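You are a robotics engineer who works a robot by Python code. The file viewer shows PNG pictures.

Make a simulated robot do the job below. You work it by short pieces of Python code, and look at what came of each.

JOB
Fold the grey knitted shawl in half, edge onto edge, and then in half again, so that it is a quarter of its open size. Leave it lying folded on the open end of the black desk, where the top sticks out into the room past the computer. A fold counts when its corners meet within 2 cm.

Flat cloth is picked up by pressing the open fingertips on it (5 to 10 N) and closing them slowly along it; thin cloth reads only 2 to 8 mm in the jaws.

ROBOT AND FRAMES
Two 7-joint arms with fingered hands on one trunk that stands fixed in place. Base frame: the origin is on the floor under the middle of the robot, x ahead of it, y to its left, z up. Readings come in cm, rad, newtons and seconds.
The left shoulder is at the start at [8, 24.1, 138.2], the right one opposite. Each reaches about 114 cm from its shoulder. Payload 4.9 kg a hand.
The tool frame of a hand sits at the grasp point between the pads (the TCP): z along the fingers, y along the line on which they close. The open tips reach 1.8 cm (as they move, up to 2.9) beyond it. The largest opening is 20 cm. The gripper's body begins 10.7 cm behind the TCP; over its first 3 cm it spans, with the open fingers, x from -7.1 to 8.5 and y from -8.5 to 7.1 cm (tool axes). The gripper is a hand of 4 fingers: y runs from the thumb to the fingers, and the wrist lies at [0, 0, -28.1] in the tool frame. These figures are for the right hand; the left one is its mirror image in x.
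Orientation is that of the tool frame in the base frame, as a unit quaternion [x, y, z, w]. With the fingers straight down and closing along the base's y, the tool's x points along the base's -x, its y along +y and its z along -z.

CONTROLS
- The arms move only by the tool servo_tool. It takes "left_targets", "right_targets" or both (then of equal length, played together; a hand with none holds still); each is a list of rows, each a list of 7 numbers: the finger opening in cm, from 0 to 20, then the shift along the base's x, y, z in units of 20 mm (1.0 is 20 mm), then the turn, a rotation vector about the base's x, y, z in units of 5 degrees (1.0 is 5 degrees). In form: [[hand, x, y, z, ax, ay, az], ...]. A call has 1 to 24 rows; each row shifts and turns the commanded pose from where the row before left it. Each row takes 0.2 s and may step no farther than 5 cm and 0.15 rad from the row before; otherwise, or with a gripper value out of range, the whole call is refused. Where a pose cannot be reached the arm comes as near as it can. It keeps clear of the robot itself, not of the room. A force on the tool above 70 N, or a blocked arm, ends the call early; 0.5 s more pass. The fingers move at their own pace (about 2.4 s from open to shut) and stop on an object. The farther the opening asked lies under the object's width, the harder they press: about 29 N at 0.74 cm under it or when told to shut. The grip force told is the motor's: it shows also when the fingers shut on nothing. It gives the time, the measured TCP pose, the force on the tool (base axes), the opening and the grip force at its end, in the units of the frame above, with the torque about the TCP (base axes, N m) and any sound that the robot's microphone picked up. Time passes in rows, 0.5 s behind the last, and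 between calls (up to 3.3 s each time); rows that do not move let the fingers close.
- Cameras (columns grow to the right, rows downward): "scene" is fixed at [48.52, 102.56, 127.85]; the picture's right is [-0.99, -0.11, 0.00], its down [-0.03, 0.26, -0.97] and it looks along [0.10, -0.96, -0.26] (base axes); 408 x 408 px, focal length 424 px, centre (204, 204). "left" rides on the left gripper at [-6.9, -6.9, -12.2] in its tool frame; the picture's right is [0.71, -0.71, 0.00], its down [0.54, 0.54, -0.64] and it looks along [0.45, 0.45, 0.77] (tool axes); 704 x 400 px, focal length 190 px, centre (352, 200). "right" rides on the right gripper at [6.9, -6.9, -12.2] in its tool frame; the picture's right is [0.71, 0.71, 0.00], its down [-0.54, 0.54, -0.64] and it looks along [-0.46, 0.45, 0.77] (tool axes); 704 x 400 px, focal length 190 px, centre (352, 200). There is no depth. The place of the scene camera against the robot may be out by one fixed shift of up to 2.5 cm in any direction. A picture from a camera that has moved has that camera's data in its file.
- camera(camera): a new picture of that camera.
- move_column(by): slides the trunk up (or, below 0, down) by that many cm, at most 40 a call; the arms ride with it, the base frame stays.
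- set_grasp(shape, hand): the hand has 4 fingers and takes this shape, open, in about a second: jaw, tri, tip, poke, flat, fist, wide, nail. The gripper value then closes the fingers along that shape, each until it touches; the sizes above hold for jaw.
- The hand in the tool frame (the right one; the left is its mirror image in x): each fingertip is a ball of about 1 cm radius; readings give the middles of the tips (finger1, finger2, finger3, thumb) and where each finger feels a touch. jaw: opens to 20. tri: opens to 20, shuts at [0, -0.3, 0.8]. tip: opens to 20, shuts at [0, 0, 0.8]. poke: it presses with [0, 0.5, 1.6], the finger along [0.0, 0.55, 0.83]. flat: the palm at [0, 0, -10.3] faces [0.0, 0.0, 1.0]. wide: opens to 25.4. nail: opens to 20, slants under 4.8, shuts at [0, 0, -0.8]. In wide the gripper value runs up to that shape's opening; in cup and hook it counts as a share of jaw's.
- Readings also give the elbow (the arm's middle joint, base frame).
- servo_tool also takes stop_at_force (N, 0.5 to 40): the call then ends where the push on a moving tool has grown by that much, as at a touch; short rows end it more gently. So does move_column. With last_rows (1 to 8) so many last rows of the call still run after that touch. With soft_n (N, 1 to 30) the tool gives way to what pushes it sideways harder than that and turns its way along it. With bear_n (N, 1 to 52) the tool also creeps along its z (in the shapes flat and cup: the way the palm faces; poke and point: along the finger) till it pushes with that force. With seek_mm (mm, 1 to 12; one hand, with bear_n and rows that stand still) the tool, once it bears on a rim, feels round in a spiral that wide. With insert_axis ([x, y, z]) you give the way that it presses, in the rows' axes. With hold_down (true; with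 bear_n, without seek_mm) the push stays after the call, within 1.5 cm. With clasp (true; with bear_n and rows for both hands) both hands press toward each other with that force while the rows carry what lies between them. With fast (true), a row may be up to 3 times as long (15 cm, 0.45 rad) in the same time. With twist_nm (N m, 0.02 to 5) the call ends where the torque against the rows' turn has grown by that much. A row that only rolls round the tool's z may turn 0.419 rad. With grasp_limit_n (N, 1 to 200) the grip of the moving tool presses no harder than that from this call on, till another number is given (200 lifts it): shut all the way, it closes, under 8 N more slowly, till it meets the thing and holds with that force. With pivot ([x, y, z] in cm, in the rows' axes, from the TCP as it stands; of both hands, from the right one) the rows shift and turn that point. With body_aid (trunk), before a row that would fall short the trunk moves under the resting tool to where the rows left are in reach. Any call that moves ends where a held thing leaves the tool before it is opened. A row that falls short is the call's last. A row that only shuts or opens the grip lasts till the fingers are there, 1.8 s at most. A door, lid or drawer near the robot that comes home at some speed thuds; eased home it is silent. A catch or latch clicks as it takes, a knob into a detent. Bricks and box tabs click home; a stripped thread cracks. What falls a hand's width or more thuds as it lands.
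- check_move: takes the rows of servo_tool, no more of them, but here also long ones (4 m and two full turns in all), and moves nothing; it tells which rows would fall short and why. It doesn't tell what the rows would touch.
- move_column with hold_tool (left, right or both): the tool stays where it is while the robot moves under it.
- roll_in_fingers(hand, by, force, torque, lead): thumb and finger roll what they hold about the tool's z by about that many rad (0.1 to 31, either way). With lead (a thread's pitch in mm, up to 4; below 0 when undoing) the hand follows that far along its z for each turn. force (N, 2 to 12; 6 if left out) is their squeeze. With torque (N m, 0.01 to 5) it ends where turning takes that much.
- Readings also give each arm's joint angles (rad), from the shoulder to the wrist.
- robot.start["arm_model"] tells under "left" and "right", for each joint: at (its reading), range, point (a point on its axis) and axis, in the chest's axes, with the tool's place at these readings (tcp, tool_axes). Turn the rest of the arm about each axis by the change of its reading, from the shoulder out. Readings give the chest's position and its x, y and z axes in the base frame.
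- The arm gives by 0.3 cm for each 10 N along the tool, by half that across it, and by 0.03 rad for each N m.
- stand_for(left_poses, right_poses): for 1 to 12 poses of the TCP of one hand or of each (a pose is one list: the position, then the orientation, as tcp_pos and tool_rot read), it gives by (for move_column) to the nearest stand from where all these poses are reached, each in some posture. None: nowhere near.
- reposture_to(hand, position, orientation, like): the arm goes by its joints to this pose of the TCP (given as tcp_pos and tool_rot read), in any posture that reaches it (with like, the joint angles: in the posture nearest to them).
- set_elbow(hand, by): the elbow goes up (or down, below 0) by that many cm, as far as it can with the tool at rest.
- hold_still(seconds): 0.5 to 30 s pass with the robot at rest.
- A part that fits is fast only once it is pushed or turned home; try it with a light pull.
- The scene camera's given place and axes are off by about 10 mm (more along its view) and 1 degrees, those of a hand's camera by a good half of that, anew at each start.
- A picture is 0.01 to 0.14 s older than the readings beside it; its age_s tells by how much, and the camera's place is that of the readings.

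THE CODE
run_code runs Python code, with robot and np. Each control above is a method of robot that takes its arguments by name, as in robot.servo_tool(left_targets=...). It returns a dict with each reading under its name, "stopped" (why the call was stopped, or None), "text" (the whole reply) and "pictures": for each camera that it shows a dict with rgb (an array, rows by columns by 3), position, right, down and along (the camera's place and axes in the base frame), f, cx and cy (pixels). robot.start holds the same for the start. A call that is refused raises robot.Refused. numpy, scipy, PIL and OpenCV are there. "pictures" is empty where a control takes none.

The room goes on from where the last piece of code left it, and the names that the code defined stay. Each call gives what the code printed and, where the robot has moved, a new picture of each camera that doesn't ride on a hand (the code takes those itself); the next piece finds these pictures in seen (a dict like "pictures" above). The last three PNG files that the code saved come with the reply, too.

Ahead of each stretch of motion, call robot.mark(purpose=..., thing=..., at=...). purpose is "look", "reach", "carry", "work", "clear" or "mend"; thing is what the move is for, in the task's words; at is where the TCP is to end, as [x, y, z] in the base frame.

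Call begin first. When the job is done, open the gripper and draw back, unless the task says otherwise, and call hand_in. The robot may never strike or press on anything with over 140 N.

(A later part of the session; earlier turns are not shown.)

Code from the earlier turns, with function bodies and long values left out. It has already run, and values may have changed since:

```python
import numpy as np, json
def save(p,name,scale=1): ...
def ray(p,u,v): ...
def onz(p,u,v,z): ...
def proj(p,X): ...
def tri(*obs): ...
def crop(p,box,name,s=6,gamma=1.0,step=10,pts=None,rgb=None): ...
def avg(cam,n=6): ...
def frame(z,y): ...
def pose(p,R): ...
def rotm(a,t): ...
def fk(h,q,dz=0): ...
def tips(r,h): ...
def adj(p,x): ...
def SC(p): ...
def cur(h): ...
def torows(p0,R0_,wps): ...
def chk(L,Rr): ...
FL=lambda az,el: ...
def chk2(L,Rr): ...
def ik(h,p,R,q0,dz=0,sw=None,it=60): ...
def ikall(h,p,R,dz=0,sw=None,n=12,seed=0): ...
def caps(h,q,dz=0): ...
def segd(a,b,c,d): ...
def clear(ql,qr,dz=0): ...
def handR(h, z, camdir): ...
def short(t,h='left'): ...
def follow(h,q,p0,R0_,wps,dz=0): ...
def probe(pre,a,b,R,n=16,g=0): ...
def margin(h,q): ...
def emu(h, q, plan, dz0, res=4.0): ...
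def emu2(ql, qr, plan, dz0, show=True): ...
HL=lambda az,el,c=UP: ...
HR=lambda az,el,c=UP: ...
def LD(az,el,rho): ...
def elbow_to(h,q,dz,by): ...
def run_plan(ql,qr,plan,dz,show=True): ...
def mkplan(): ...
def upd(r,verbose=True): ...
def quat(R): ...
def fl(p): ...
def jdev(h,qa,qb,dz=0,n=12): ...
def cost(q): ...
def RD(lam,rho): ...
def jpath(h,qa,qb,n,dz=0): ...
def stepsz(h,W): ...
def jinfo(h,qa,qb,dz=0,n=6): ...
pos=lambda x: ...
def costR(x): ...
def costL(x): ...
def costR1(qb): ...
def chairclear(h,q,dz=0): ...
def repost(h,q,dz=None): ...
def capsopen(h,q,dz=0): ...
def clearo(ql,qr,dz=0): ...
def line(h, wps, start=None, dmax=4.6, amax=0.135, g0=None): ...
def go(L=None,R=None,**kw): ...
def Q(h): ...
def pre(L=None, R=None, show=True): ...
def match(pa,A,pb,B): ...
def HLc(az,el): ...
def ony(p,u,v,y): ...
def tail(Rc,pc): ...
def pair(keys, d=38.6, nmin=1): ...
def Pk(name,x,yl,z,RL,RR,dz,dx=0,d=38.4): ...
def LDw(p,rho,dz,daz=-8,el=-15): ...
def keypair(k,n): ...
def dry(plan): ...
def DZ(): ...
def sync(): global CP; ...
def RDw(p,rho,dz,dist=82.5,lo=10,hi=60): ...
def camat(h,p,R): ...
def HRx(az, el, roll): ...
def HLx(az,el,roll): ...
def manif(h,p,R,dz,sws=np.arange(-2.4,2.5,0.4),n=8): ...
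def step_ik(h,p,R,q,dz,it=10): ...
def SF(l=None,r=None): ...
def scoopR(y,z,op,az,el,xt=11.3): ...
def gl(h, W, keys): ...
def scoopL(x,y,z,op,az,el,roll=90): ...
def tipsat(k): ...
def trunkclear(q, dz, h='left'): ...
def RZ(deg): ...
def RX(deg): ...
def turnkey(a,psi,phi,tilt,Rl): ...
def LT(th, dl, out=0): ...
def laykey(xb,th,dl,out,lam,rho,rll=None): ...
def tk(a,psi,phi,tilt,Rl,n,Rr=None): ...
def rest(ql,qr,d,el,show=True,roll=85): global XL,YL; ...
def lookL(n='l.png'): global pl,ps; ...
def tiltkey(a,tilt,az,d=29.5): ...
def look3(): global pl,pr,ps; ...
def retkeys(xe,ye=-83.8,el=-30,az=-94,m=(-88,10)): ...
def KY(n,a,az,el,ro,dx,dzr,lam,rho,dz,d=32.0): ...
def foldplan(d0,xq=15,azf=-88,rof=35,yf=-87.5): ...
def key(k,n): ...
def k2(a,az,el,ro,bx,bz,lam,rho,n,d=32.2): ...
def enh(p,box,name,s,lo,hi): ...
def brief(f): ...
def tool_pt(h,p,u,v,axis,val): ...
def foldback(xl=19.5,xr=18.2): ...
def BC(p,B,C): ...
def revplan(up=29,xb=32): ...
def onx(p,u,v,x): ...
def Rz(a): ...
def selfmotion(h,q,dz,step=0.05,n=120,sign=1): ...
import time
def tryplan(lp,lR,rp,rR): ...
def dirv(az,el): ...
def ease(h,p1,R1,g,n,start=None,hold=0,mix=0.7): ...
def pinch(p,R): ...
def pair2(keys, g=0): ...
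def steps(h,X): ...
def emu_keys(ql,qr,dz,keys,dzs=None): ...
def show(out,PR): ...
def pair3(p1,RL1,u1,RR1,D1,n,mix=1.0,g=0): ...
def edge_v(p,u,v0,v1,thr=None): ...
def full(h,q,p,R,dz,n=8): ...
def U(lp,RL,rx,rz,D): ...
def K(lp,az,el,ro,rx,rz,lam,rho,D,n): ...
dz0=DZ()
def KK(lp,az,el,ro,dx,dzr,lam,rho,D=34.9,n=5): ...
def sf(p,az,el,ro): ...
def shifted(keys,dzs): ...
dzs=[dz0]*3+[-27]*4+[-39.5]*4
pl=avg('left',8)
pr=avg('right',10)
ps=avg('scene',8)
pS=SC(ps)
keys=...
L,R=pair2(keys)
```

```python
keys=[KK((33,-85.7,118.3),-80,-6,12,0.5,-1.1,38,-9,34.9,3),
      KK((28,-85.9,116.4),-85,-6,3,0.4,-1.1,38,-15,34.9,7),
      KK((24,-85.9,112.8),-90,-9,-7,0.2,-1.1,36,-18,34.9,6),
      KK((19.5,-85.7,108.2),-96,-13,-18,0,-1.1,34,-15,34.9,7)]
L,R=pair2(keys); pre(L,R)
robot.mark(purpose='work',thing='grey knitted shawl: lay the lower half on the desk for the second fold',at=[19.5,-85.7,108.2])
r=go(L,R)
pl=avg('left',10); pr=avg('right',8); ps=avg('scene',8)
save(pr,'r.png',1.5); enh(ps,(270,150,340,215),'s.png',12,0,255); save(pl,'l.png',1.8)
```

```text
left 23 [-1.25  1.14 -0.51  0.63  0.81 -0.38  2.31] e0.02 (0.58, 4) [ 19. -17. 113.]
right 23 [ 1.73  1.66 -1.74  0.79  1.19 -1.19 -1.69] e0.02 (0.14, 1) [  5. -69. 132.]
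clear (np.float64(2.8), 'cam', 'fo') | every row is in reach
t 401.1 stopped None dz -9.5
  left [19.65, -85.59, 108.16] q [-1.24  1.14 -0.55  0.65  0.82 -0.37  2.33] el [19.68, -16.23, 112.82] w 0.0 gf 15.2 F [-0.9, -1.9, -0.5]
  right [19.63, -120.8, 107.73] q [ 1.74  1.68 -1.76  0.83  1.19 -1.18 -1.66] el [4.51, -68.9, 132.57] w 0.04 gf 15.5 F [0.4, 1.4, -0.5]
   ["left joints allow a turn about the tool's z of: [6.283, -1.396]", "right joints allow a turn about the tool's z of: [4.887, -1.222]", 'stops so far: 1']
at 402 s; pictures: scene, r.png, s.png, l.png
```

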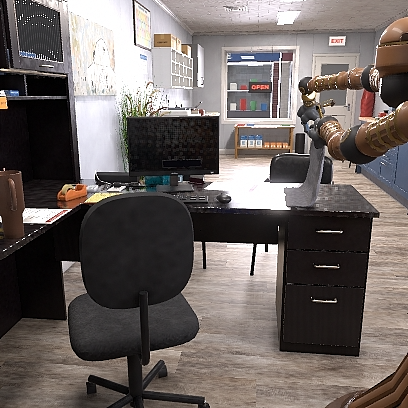

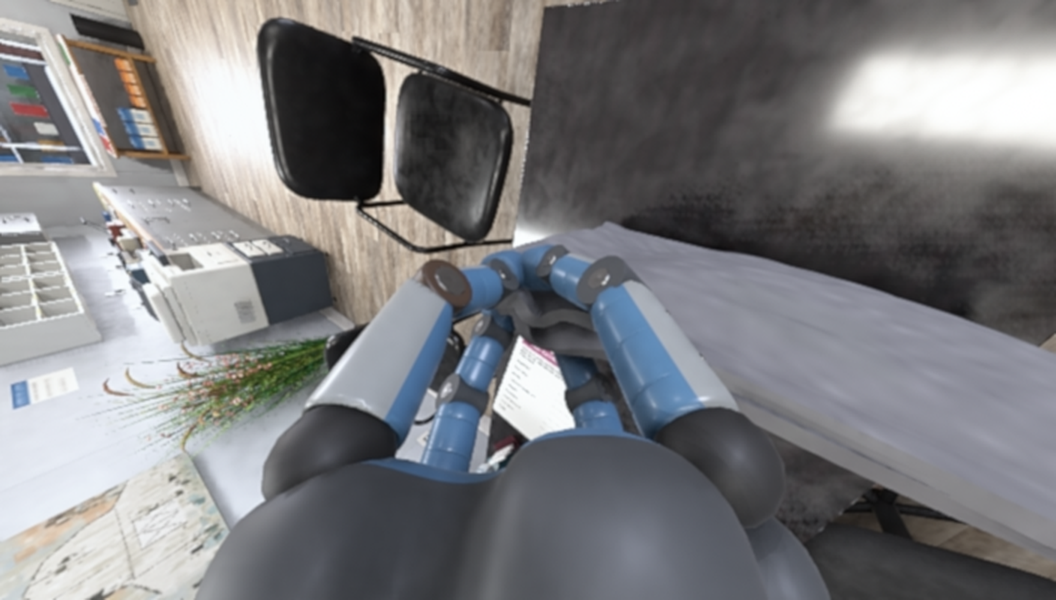

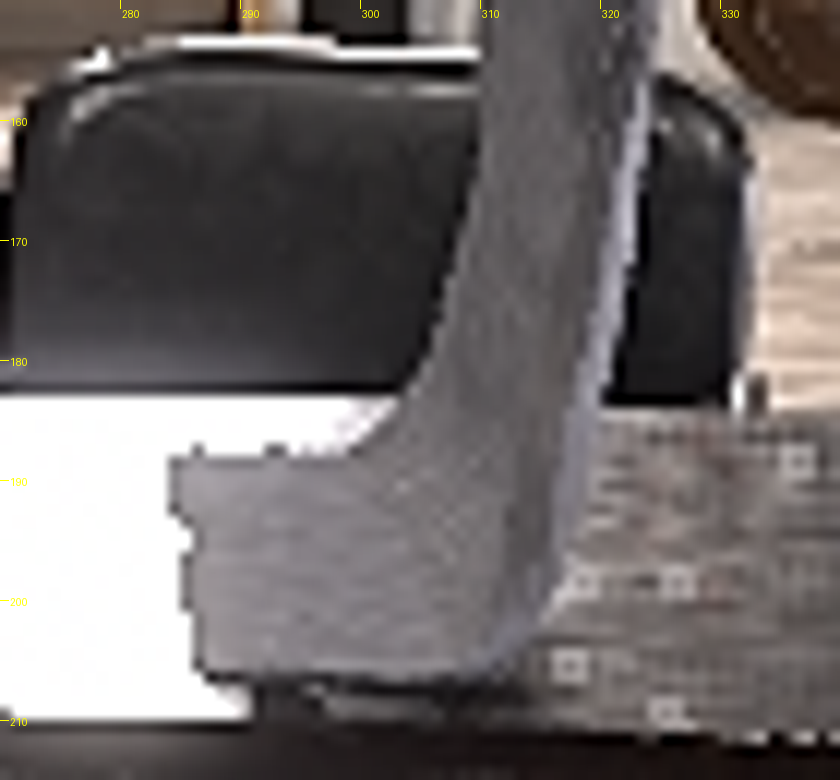

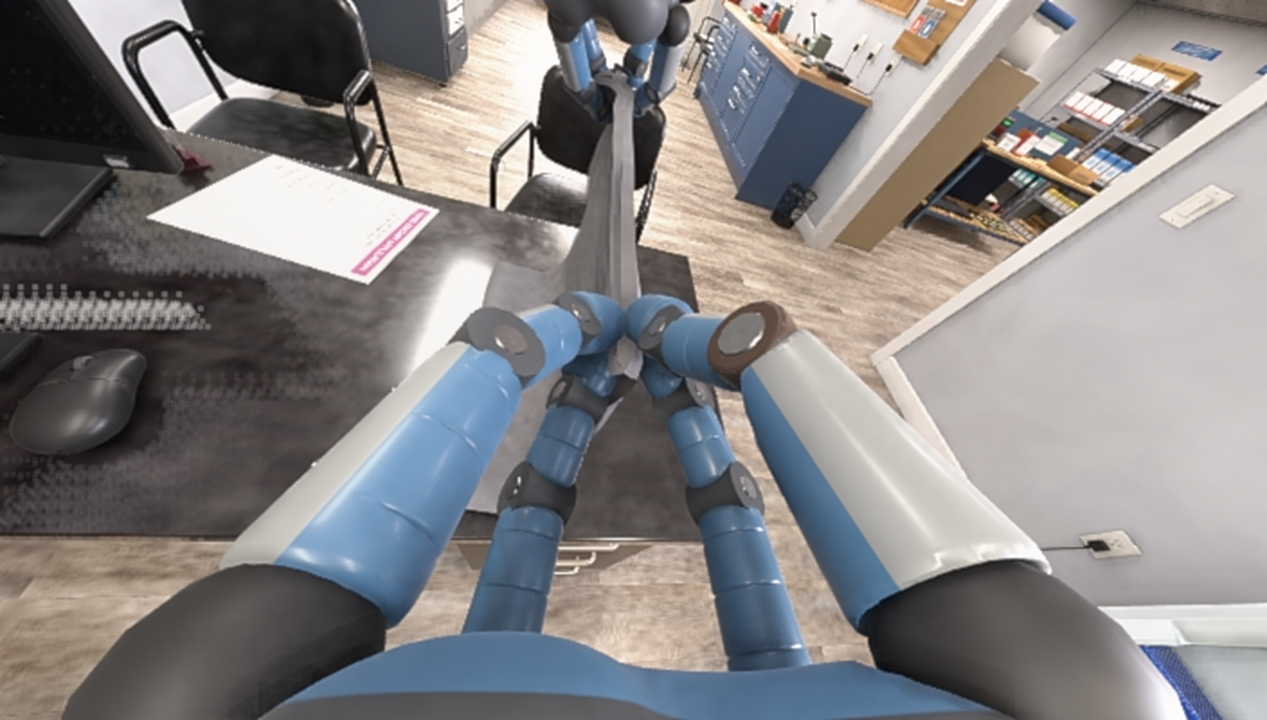

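```python
pl=avg('left',20); pr=avg('right',12); pS=SC(avg('scene',8))
enh(pl,(255,130,325,180),'l.png',18,60,255); enh(pr,(380,130,440,175),'r.png',18,40,200)
print('C',onz(pl,276,145.5,77),'hem',onz(pl,300,150,77),'ridge',onz(pl,262,283,76.5),onz(pl,276,285,76.5))
print('scene Q',ony(pS,286.5,205.5,-85.5),'C',ony(pS,284,188,-125))
```

```text
C [  33.61 -125.41   77.  ] hem [  26.34 -125.65   77.  ] ridge [ 28.65 -85.44  76.5 ] [ 25.98 -85.15  76.5 ]
scene Q [ 34.41 -85.5   77.01] C [  33.25 -125.     76.44]
at 403 s; pictures: l.png, r.png
```

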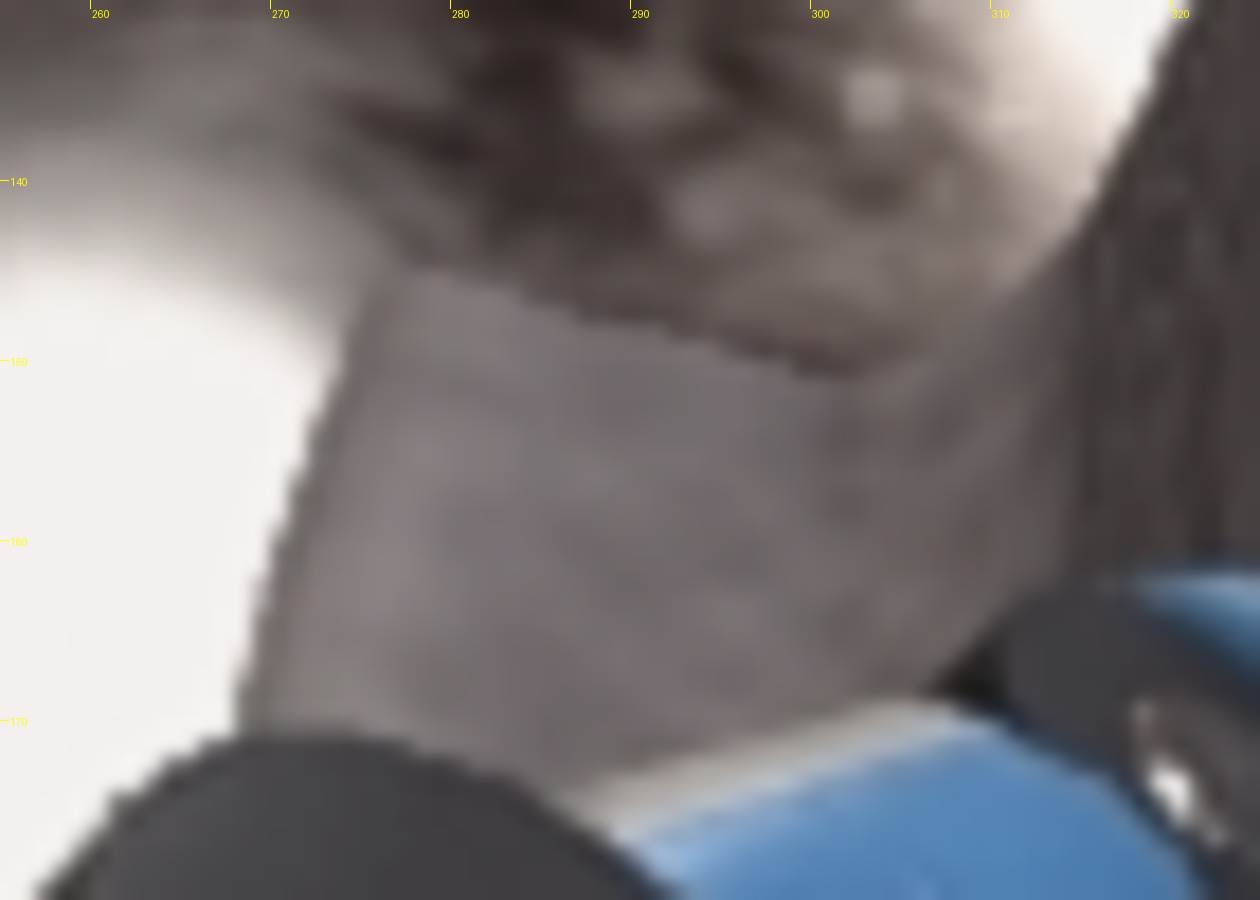

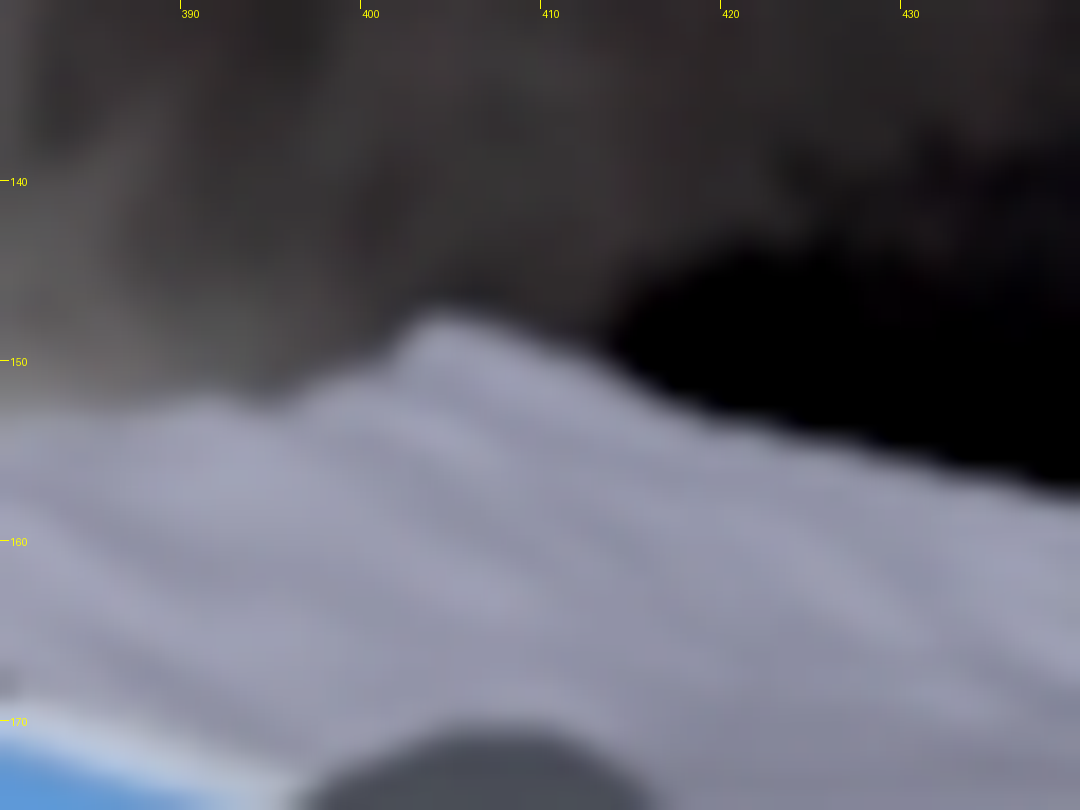

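```python
k0=KK((19.65,-85.6,108.2),-96,-13,-18,0,-1.1,34,-15)
ks=[k0,KK((13.5,-85.0,106),-106,-11,-14,-0.5,-1.1,33,-15),KK((12.5,-84.9,101),-108,-11,-12,-1,-1.1,33,-15),KK((13,-84.9,96),-108,-13,-12,-1,-1.1,33,-15),KK((19,-85.3,91.5),-98,-17,-14,-1,-1.1,33,-16)]
for d_ in (-24,-27,-30):
    L,R=shifted(ks,[d_]*len(ks)); print(d_,chk2(L,R))
    out,PR=emu_keys(Q('left'),Q('right'),DZ(),ks,dzs=[d_]*len(ks)); show(out,PR)
```

```text
-24 every row is in reach
  eL0.0 eR0.0 2.9 ('fo', 'sh') L (0.49, 7) [ 21. -18. 104.] R [  20. -121.  108.] (0.2, 1) [  8. -68. 124.] dz -24
  eL0.1 eR0.0 3.1 ('fo', 'sh') L (0.63, 1) [ 20. -18. 102.] R [  13. -120.  105.] (0.04, 1) [  1. -68. 124.] dz -24
  eL0.0 eR0.0 3.6 ('fo', 'sh') L (0.62, 1) [ 20. -18. 100.] R [  11. -120.  100.] (0.03, 1) [  0. -67. 126.] dz -24
  eL0.0 eR0.0 4.8 ('fo', 'sh') L (0.6, 4) [ 19. -18.  99.] R [  12. -120.   95.] (0.03, 1) [  0. -68. 124.] dz -24
  eL0.1 eR0.0 5.8 ('fo', 'sh') L (0.56, 4) [ 20. -17.  99.] R [  18. -121.   91.] (0.16, 1) [  6. -69. 120.] dz -24
-27 every row is in reach
  eL0.0 eR0.0 2.0 ('fo', 'sh') L (0.48, 7) [ 21. -19. 103.] R [  20. -121.  108.] (0.23, 1) [  9. -68. 122.] dz -27
  eL0.1 eR0.0 2.2 ('fo', 'sh') L (0.63, 1) [ 20. -18. 101.] R [  13. -120.  105.] (0.06, 1) [  2. -68. 122.] dz -27
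  eL0.0 eR0.1 2.7 ('fo', 'sh') L (0.62, 1) [ 20. -18.  98.] R [  11. -120.  100.] (0.03, 1) [  0. -67. 123.] dz -27
  eL0.0 eR0.0 3.9 ('fo', 'sh') L (0.62, 1) [ 20. -18.  97.] R [  12. -120.   95.] (0.03, 1) [  0. -67. 122.] dz -27
  eL0.1 eR0.0 5.1 ('fo', 'sh') L (0.6, 4) [ 20. -17.  97.] R [  18. -121.   91.] (0.15, 1) [  5. -69. 118.] dz -27
-30 every row is in reach
  eL0.0 eR0.0 0.1 ('palm', 'fo') L (0.47, 7) [ 21. -19. 101.] R [  20. -121.  108.] (0.27, 1) [ 11. -68. 120.] dz -30
  eL0.1 eR0.0 1.2 ('palm', 'fo') L (0.63, 1) [ 20. -19.  99.] R [  13. -120.  105.] (0.09, 1) [  3. -67. 120.] dz -30
  eL0.0 eR0.0 1.7 ('fo', 'sh') L (0.62, 1) [ 20. -18.  97.] R [  11. -120.  100.] (0.03, 1) [  1. -67. 120.] dz -30
  eL0.0 eR0.1 3.0 ('fo', 'sh') L (0.62, 1) [ 20. -18.  95.] R [  12. -120.   95.] (0.03, 1) [  0. -67. 119.] dz -30
  eL0.1 eR0.0 4.2 ('fo', 'sh') L (0.64, 1) [ 20. -18.  94.] R [  18. -121.   91.] (0.15, 1) [  5. -69. 116.] dz -30
at 403 s; pictures: scene
```

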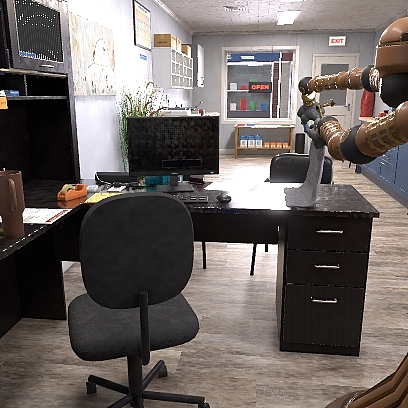

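```python
robot.mark(purpose='work',thing='grey knitted shawl: lay the lower half out to the middle fold',at=[13,-84.9,96])
r=robot.move_column(by=-14,hold_tool='both'); upd(r)
keys=[KK((14,-85.1,106.5),-105,-11,-14,-0.5,-1.1,33,-15,34.9,7),
      KK((12.3,-84.9,101.5),-108,-11,-12,-1,-1.1,33,-15,34.9,5),
      KK((12.5,-84.9,96.5),-108,-13,-12,-1,-1.1,33,-15,34.9,6)]
L,R=pair2(keys); print(steps('left',L),steps('right',R)); pre(L,R)
```

```text
t 405.5 stopped None dz -23.3
  left [19.57, -85.55, 108.31] q [-1.22  1.26 -0.53  0.76  0.69 -0.57  2.52] el [21.32, -17.69, 104.67] w 0.0 gf 14.8 F [0.7, -1.2, -0.6]
  right [19.7, -120.74, 107.96] q [ 1.69  1.81 -1.66  0.69  1.27 -1.31 -1.82] el [6.93, -67.93, 124.77] w 0.04 gf 14.9 F [-1.0, 2.6, -1.5]
   ['stops so far: 1']
(1.22, 0.026) (1.27, 0.002)
left 18 [-1.26  1.17 -0.54  0.64  1.18 -0.49  1.87] e0.04 (0.52, 7) [ 19. -18. 100.]
right 18 [ 1.84  1.85 -2.07  0.91  1.53 -1.03 -1.7 ] e0.04 (0.03, 1) [  0. -68. 125.]
clear (np.float64(3.2), 'fo', 'sh') | every row is in reach
at 406 s; pictures: scene
```

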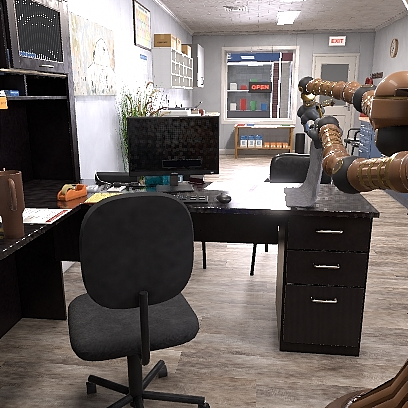

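```python
r=go(L,R)
pl=avg('left',12); pr=avg('right',8); ps=avg('scene',8)
save(pr,'r.png',1.5); enh(ps,(270,130,350,215),'s.png',10,0,255); save(pl,'l.png',1.8)
```

```text
t 410.0 stopped None dz -23.7
  left [12.41, -84.99, 96.39] q [-1.26  1.16 -0.5   0.66  1.15 -0.49  1.88] el [18.7, -16.99, 99.61] w 0.0 gf 14.5 F [-0.1, -1.0, -0.9]
  right [11.06, -120.19, 95.69] q [ 1.88  1.78 -1.88  0.92  1.36 -1.11 -1.7 ] el [-1.48, -67.09, 122.5] w 0.04 gf 14.7 F [-0.7, 1.8, 0.0]
   ["left joints allow a turn about the tool's z of: [4.887, -1.222]", "right joints allow a turn about the tool's z of: [4.712, -1.222]", 'stops so far: 1']
at 410 s; pictures: scene, r.png, s.png, l.png
```

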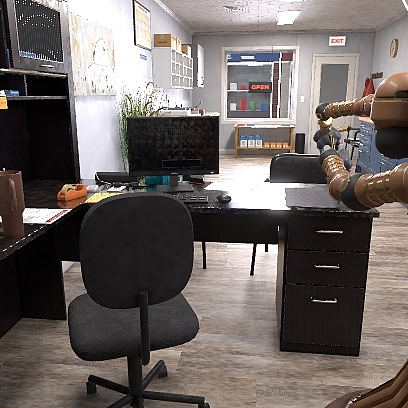

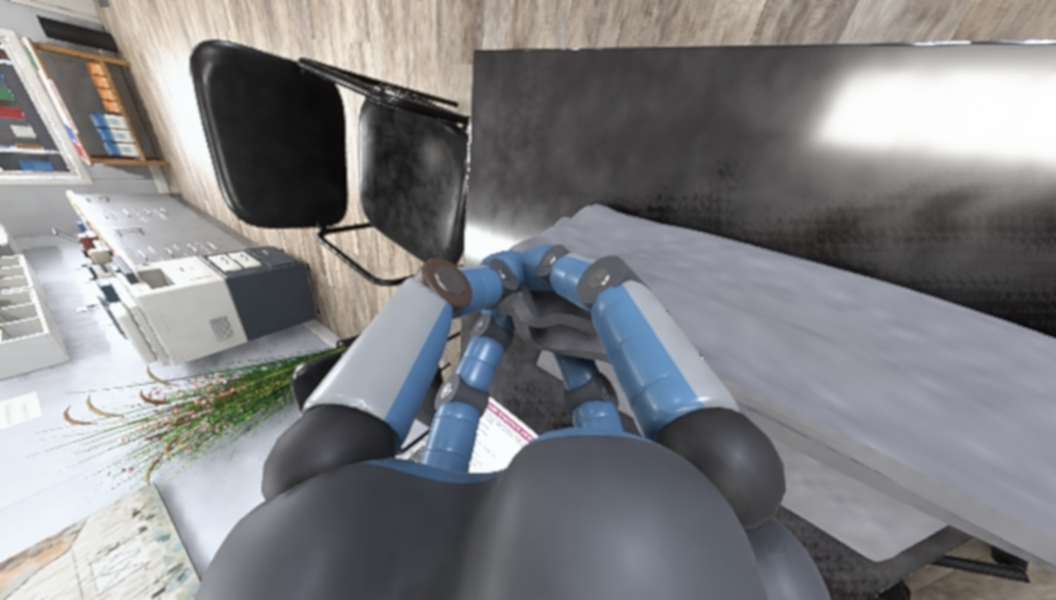

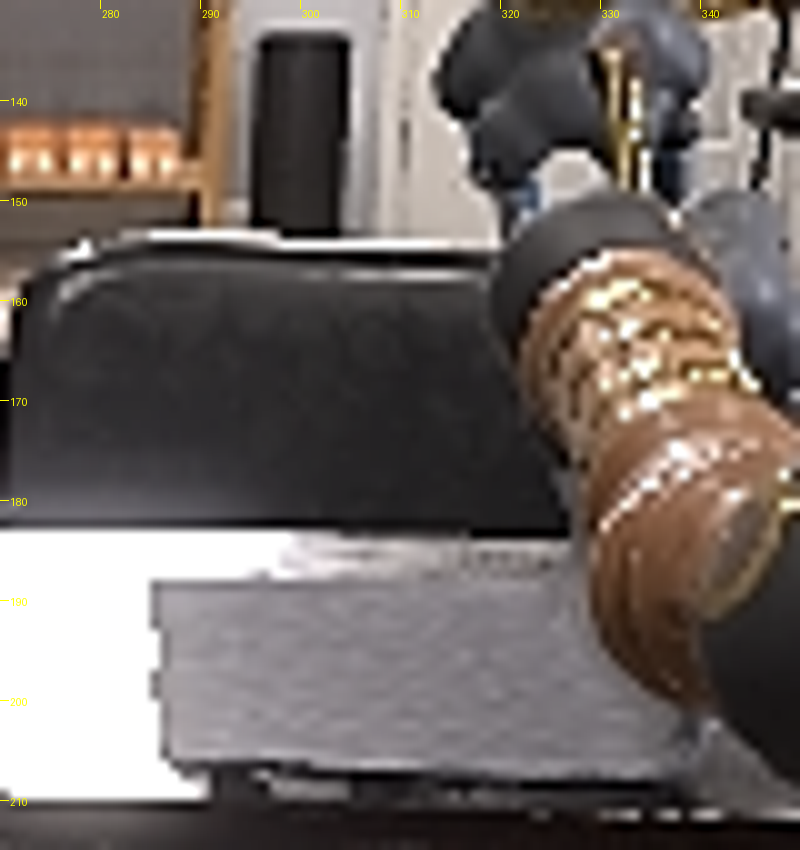

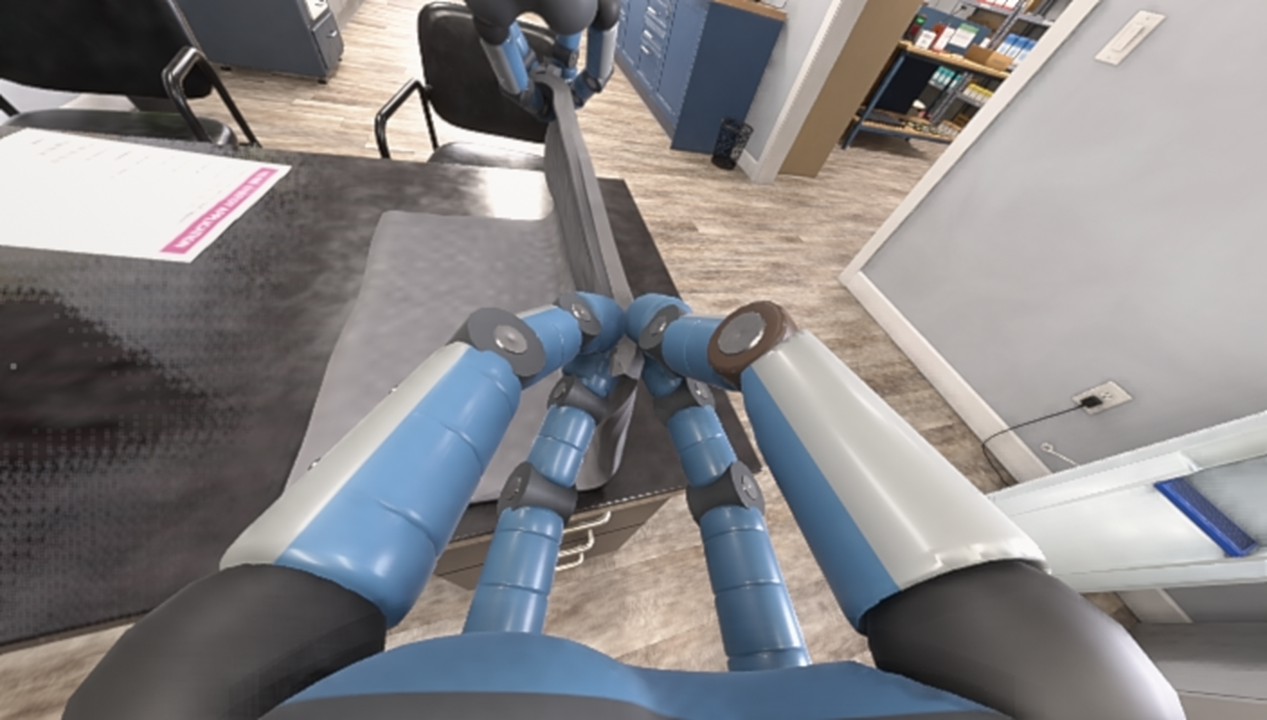

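```python
pl=avg('left',12); pr=avg('right',12); pS=SC(avg('scene',8))
enh(pr,(345,222,400,275),'r.png',16,40,200); enh(pl,(195,100,260,150),'l.png',16,40,200)
print('right cam C',onz(pr,360,234,77),'Q',onz(pr,583,373.5,77)); print('left cam C',onz(pl,213,117.3,77),[onz(pl,u,v,77).round(1).tolist() for u,v in ((240,118.5),(270,120.5),(300,122),(204,150),(190,183),(175,225),(160,268))])
print('ridge',[onz(pl,u,v,76.5).round(1).tolist() for u,v in ((262,279),(276,277),(325,272))])
print('scene',ony(pS,286.3,205.5,-85.5),ony(pS,285,188,-125))
def sim2d(path,Lb,L=42.7,xb=34.4,mu_d=0.45,mu_c=1.2,ds=1.0,speed=6.0,show=False,lean=None):
    # nodes from the foot (0) to the pinch (N); z=0 is the mid-surface of the lower double layer
    N=int(round(L/ds)); ds=L/N; g=981.; B=g*Lb**3
    hx,hz=path[0]; s=np.arange(N+1)*ds; l0=xb-hx
    X=np.zeros((N+1,2)); X[:,0]=np.where(s<l0,xb-s,hx); X[:,1]=np.where(s<l0,0,(s-l0)*hz/(L-l0))
    V=np.zeros_like(X); dt=2.5e-4; k=0.22*ds*ds/dt**2/1.0; out=[]
    pts=[path[0]]+list(path); T=[0.8]+[max(np.hypot(b[0]-a[0],b[1]-a[1])/speed,0.3) for a,b in zip(path,path[1:])]
    for a,b,Ti in zip(pts,pts[1:],T):
        n=int(Ti/dt)
        for i in range(n):
            X[-1]=np.array(a)+(np.array(b)-np.array(a))*(i+1)/n
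            E=X[1:]-X[:-1]; l=np.sqrt((E*E).sum(1)); t=E/l[:,None]; f=(k*(l-ds)/ds/ds)[:,None]*t
            th=np.arctan2(t[:-1,0]*t[1:,1]-t[:-1,1]*t[1:,0],(t[:-1]*t[1:]).sum(1)); M=np.r_[0,B*th/ds,0]
            sh=((M[:-1]-M[1:])/ds/ds)[:,None]*np.c_[-t[:,1],t[:,0]]
            F=np.zeros_like(X); F[:-1]+=f+sh; F[1:]-=f+sh; F[:,1]-=g
            V+=F*dt; V*=1-12*dt
            j=np.argmin(X[:,0]); up=(np.arange(N+1)>j+3)&(X[:,0]<xb+0.5)
            fl=np.where(up,1.25,0.0); mu=np.where(up,mu_c,mu_d)
            pen=(fl-X[:,1])/dt-V[:,1]; c=pen>0
            V[c,1]+=pen[c]; V[c,0]-=np.clip(V[c,0],-mu[c]*pen[c],mu[c]*pen[c]); V[-1]=0
            X+=V*dt
        j=np.argmin(X[:,0]); con=[i for i in range(j+4,N+1) if X[i,1]<1.27]
        reg=(X[con[0],0]+(N-con[0])*ds) if con else None
        out.append((b,round(X[0,0],1),round(X[j,0],1),round(X[j:j+7,1].max(),1),len(con),None if reg is None else round(reg,1),X.copy()))
    return out
t0=time.time()
o=sim2d([(12.5,20.2),(18,16.2),(25,12.5),(29.5,8.2),(31,6.2),(32.3,3.5)],2.5)
for w in o: print(w[:6])
print(time.time()-t0)
```

```text
right cam C [  29.42 -126.93   77.  ] Q [ 34.07 -88.54  77.  ]
left cam C [  32.98 -125.54   77.  ] [[27.2, -125.5, 77.0], [20.2, -125.2, 77.0], [12.6, -125.1, 77.0], [33.2, -113.6, 77.0], [34.0, -104.5, 77.0], [34.5, -95.9, 77.0], [34.8, -89.2, 77.0]]
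ridge [[22.2, -85.2, 76.5], [20.2, -85.1, 76.5], [12.9, -84.3, 76.5]]
scene [ 34.49 -85.5   77.01] [  32.71 -125.     76.45]
((12.5, 20.2), np.float64(34.4), np.float64(10.6), np.float64(9.3), 0, None)
((18, 16.2), np.float64(34.4), np.float64(9.8), np.float64(6.2), 0, None)
((25, 12.5), np.float64(34.4), np.float64(12.8), np.float64(2.2), 1, np.float64(32.4))
((29.5, 8.2), np.float64(34.4), np.float64(12.9), np.float64(2.4), 3, np.float64(32.8))
((31, 6.2), np.float64(34.4), np.float64(12.9), np.float64(2.4), 4, np.float64(32.8))
((32.3, 3.5), np.float64(34.4), np.float64(12.9), np.float64(2.4), 7, np.float64(32.8))
3.851297378540039
at 410 s; pictures: r.png, l.png
```

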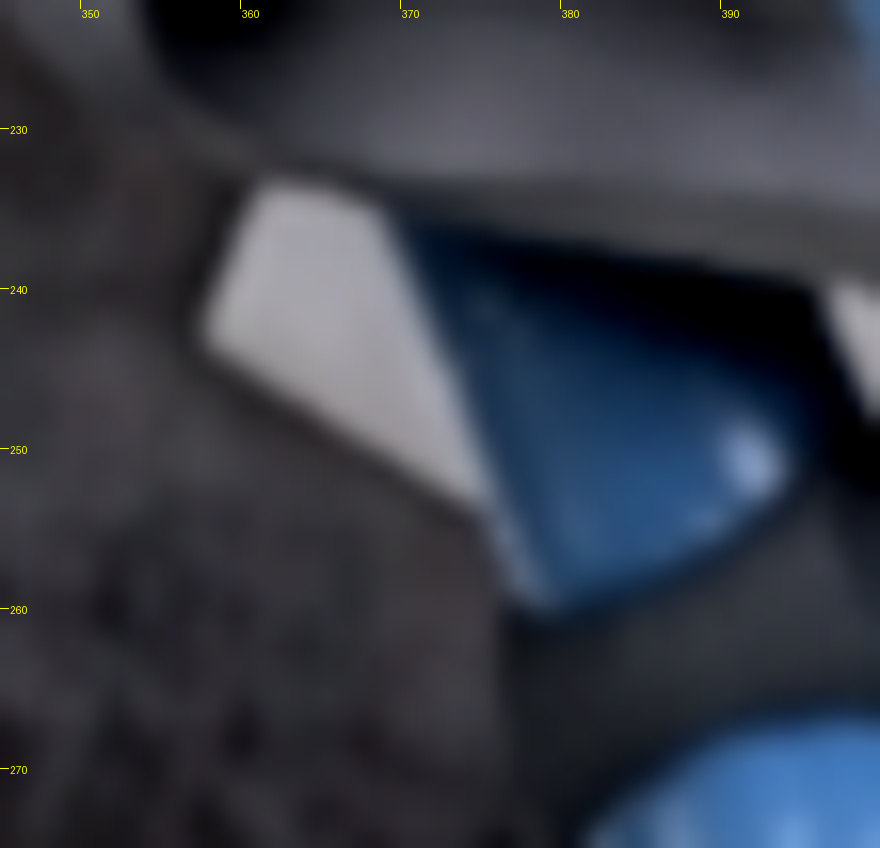

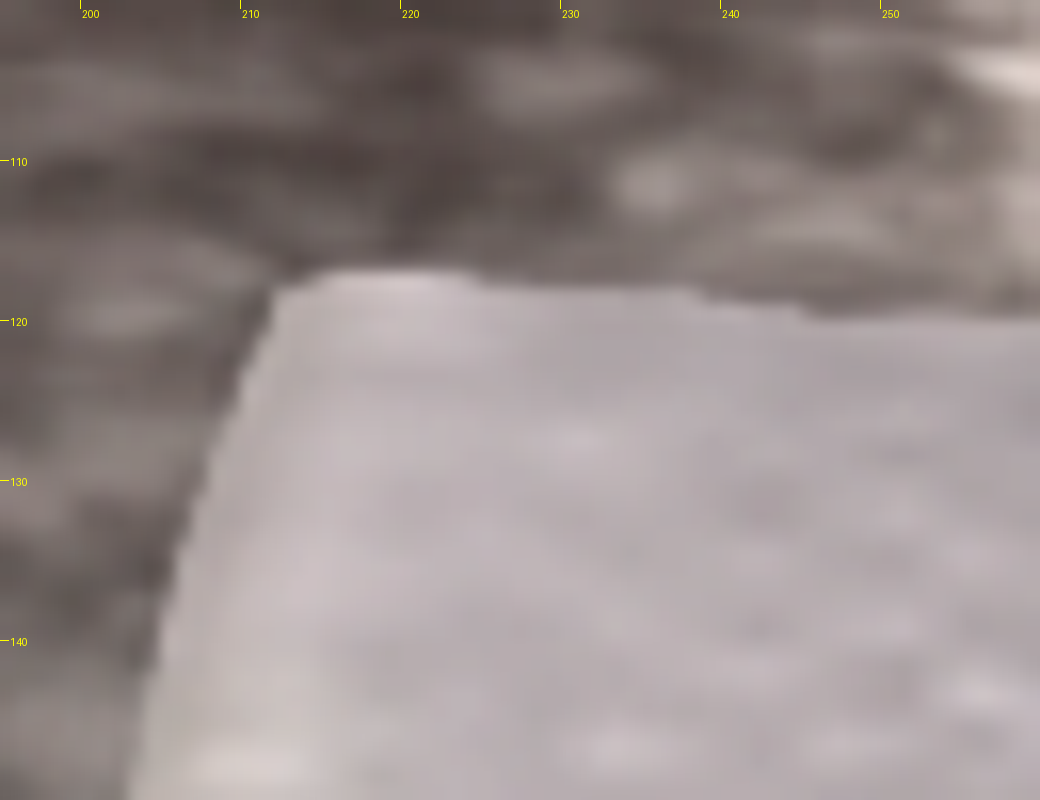

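```python
print('right cam C',onz(pr,357.5,243.5,77))
def P_(dx,end=32.3): return [(12.5,20.2),(18+dx*0.5,16.2),(25+dx,12.5),(29.5+dx,8.2),(31+dx,6.2),(end+dx,3.5)]
for Lb in (2.0,3.0,4.0):
  for dx in (-1.5,0,1.5):
    o=sim2d(P_(dx),Lb); print(Lb,dx,[(float(w[1]),float(w[2]),w[4],None if w[5] is None else float(w[5])) for w in o[2:]],'loop h',float(o[-1][3]))
```

```text
right cam C [  32.17 -127.08   77.  ]
2.0 -1.5 [(34.4, 11.8, 2, 31.0), (34.4, 11.9, 3, 31.0), (34.4, 11.9, 5, 31.2), (34.4, 11.9, 7, 31.2)] loop h 1.9
2.0 0 [(34.4, 12.5, 2, 32.2), (34.4, 12.7, 4, 32.5), (34.4, 12.7, 6, 32.6), (34.4, 12.8, 8, 32.7)] loop h 1.9
2.0 1.5 [(34.4, 12.9, 2, 33.2), (34.4, 13.3, 4, 33.9), (34.4, 13.5, 5, 34.1), (34.4, 13.6, 9, 34.2)] loop h 1.9
3.0 -1.5 [(34.4, 11.0, 0, None), (34.4, 12.5, 1, 31.6), (34.4, 12.5, 3, 31.6), (34.4, 12.5, 7, 31.6)] loop h 2.8
3.0 0 [(34.4, 11.9, 0, None), (34.4, 13.2, 2, 33.0), (34.4, 13.2, 3, 33.0), (34.4, 13.2, 6, 33.0)] loop h 2.8
3.0 1.5 [(34.4, 12.9, 0, None), (34.4, 13.9, 2, 34.3), (34.4, 13.9, 3, 34.3), (34.4, 13.9, 6, 34.3)] loop h 2.9
4.0 -1.5 [(34.7, 10.5, 0, None), (34.7, 12.1, 0, None), (34.7, 13.0, 1, 31.6), (34.7, 13.0, 3, 31.6)] loop h 3.8
4.0 0 [(34.7, 11.2, 0, None), (34.7, 13.2, 0, None), (34.7, 13.7, 1, 33.1), (34.7, 13.7, 4, 33.1)] loop h 3.7
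4.0 1.5 [(34.7, 12.0, 0, None), (34.7, 14.4, 0, None), (34.7, 14.5, 2, 34.6), (34.7, 14.5, 5, 34.6)] loop h 3.7
at 410 s; pictures: none, as the robot has not moved
```

```python
keys=[KK((15,-85.1,94.4),-104,-15,-13,-2,-0.8,33,-17,34.9,4),
      KK((19,-85.3,92.2),-98,-17,-14,-3,-0.6,34,-20,34.9,5)]
L,R=pair2(keys); print(steps('left',L),steps('right',R)); pre(L,R)
ks=[keys[-1],KK((25.45,-85.4,89),-88,-17,-16,-3.8,0,36,-25),KK((29.95,-85.4,84.7),-81,-18,-18,-3.8,0,38,-29),KK((31.7,-85.3,82.3),-79,-18,-18,-3.5,-0.7,38,-30)]
for d_ in (-39.3,):
    L2,R2=shifted(ks,[d_]*len(ks)); print(d_,chk2(L2,R2))
    out,PR=emu_keys(Q('left'),Q('right'),DZ(),[ks[0]]+ks,dzs=[DZ()]+[d_]*len(ks)); show(out,PR)
```

```text
(0.96, 0.023) (0.8, 0.011)
left 9 [-1.25  1.16 -0.54  0.6   0.88 -0.45  2.2 ] e0.02 (0.56, 4) [ 20. -17.  99.]
right 9 [ 1.72  1.79 -2.1   0.86  1.43 -1.07 -1.63] e0.01 (0.03, 1) [  5. -69. 121.]
clear (np.float64(5.5), 'fo', 'sh') | every row is in reach
-39.3 every row is in reach
  eL0.1 eR0.0 5.9 ('fo', 'sh') L (0.57, 4) [ 20. -17.  99.] R [  16. -120.   92.] (0.13, 1) [  4. -69. 121.] dz -24
  eL0.1 eR0.0 2.4 ('fo', 'sh') L (0.6, 7) [ 21. -19.  90.] R [  16. -120.   92.] (0.16, 1) [  6. -67. 112.] dz -39
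  eL0.0 eR0.0 2.8 ('fo', 'sh') L (0.35, 7) [ 22. -18.  88.] R [  22. -120.   89.] (0.28, 1) [ 11. -68. 110.] dz -39
  eL0.0 eR0.0 4.0 ('fo', 'sh') L (0.16, 7) [ 21. -18.  88.] R [  27. -120.   85.] (0.35, 2) [ 15. -68. 107.] dz -39
  eL0.0 eR0.0 4.4 ('fo', 'sh') L (0.12, 7) [ 21. -18.  88.] R [  29. -120.   82.] (0.41, 2) [ 18. -68. 104.] dz -39
at 410 s; pictures: scene
```

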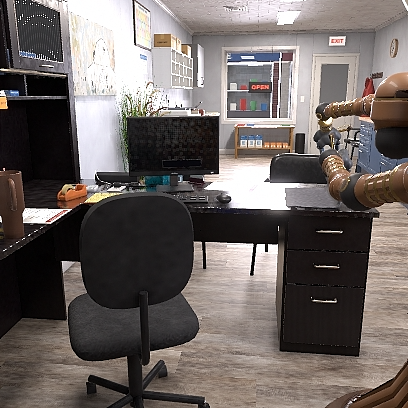

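```python
keys=[KK((15,-85.1,94.4),-104,-15,-13,-2,-0.8,33,-17,34.9,4),
      KK((21,-85.2,91.3),-96,-17,-14,-3.3,-0.5,34,-21,34.9,6)]
L,R=pair2(keys); pre(L,R)
robot.mark(purpose='work',thing='grey knitted shawl: second fold, top edge onto bottom edge',at=[31.7,-85.3,82.3])
r=go(L,R)
if not r['stopped']:
    r=robot.move_column(by=-15.3,hold_tool='both'); upd(r)
pl=avg('left',10); pr=avg('right',8)
save(pr,'r.png',1.8); save(pl,'l.png',1.8)
```

```text
left 10 [-1.24  1.16 -0.53  0.58  0.85 -0.42  2.22] e0.03 (0.55, 4) [ 20. -17.  99.]
right 10 [ 1.69  1.78 -2.12  0.83  1.42 -1.08 -1.62] e0.01 (0.03, 1) [  6. -69. 121.]
clear (np.float64(5.5), 'fo', 'sh') | every row is in reach
t 412.9 stopped None dz -23.6
  left [21.16, -85.26, 91.18] q [-1.24  1.16 -0.56  0.56  0.91 -0.4   2.18] el [19.99, -16.8, 100.17] w 0.0 gf 15.7 F [0.2, -2.7, -0.7]
  right [18.16, -120.28, 91.15] q [ 1.72  1.71 -1.95  0.84  1.26 -1.14 -1.62] el [4.99, -68.55, 119.58] w 0.04 gf 14.8 F [0.7, 1.6, 0.9]
   ["left joints allow a turn about the tool's z of: [5.411, -1.047]", "right joints allow a turn about the tool's z of: [4.712, -1.222]", 'stops so far: 1']
t 415.7 stopped None dz -38.7
  left [21.16, -85.13, 91.13] q [-1.2   1.28 -0.56  0.72  0.74 -0.63  2.43] el [21.87, -17.63, 90.16] w 0.0 gf 15.1 F [-0.3, -2.2, -0.1]
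  right [18.13, -120.34, 91.28] q [ 1.69  1.87 -1.89  0.74  1.39 -1.26 -1.79] el [6.82, -67.36, 111.39] w 0.04 gf 14.9 F [-0.2, 2.6, 0.0]
   ['stops so far: 1']
at 416 s; pictures: scene, r.png, l.png
```

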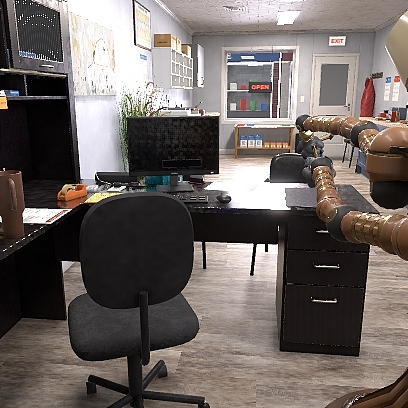

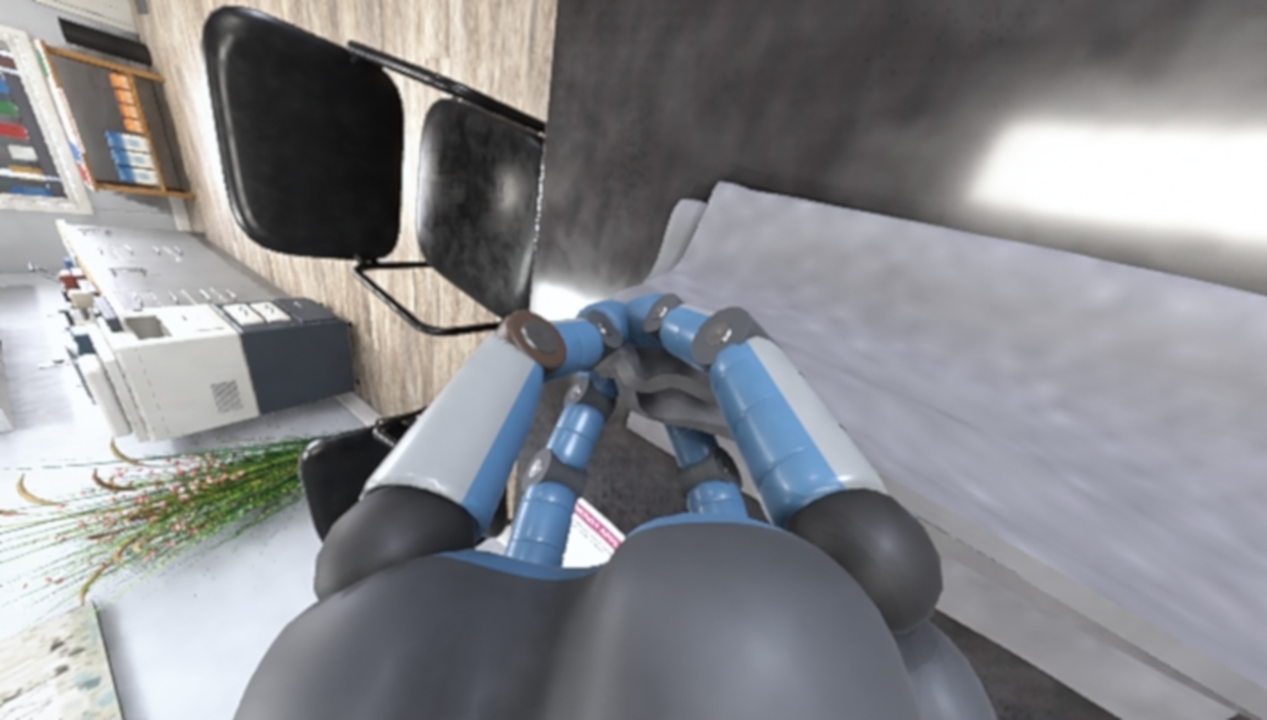

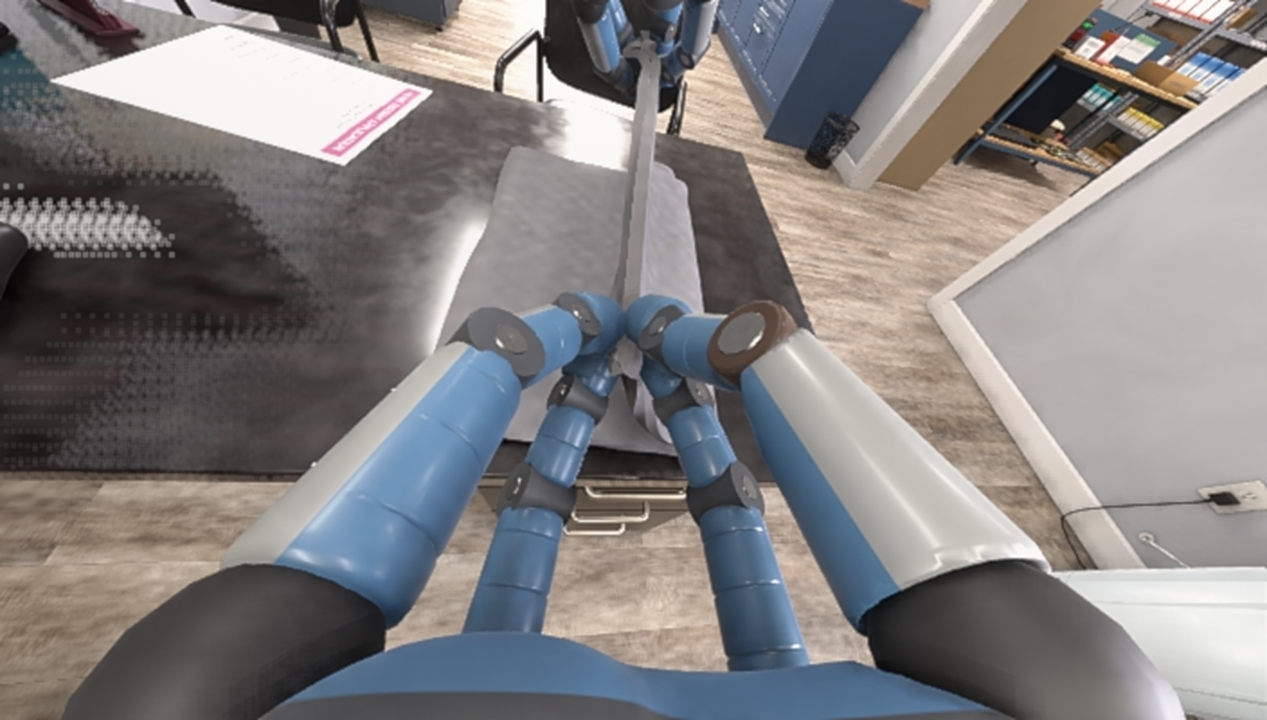

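```python
pr=avg('right',14); pl=avg('left',14)
enh(pr,(340,85,440,185),'r.png',11,40,210); enh(pl,(345,70,405,130),'l.png',16,60,230)
for z in (78,79,80): print(z,'outer',onz(pr,399.5,101,z).round(1),'inner',onz(pr,378,112,z).round(1))
print('C',onz(pr,348,236.5,77),onz(pl,284,82,77))
```

```text
78 outer [   9.  -123.5   78. ] inner [  10.7 -126.1   78. ]
79 outer [   9.1 -123.1   79. ] inner [  10.8 -125.6   79. ]
80 outer [   9.3 -122.7   80. ] inner [  10.8 -125.2   80. ]
C [  32.27 -126.97   77.  ] [  33.1  -125.19   77.  ]
at 416 s; pictures: r.png, l.png
```

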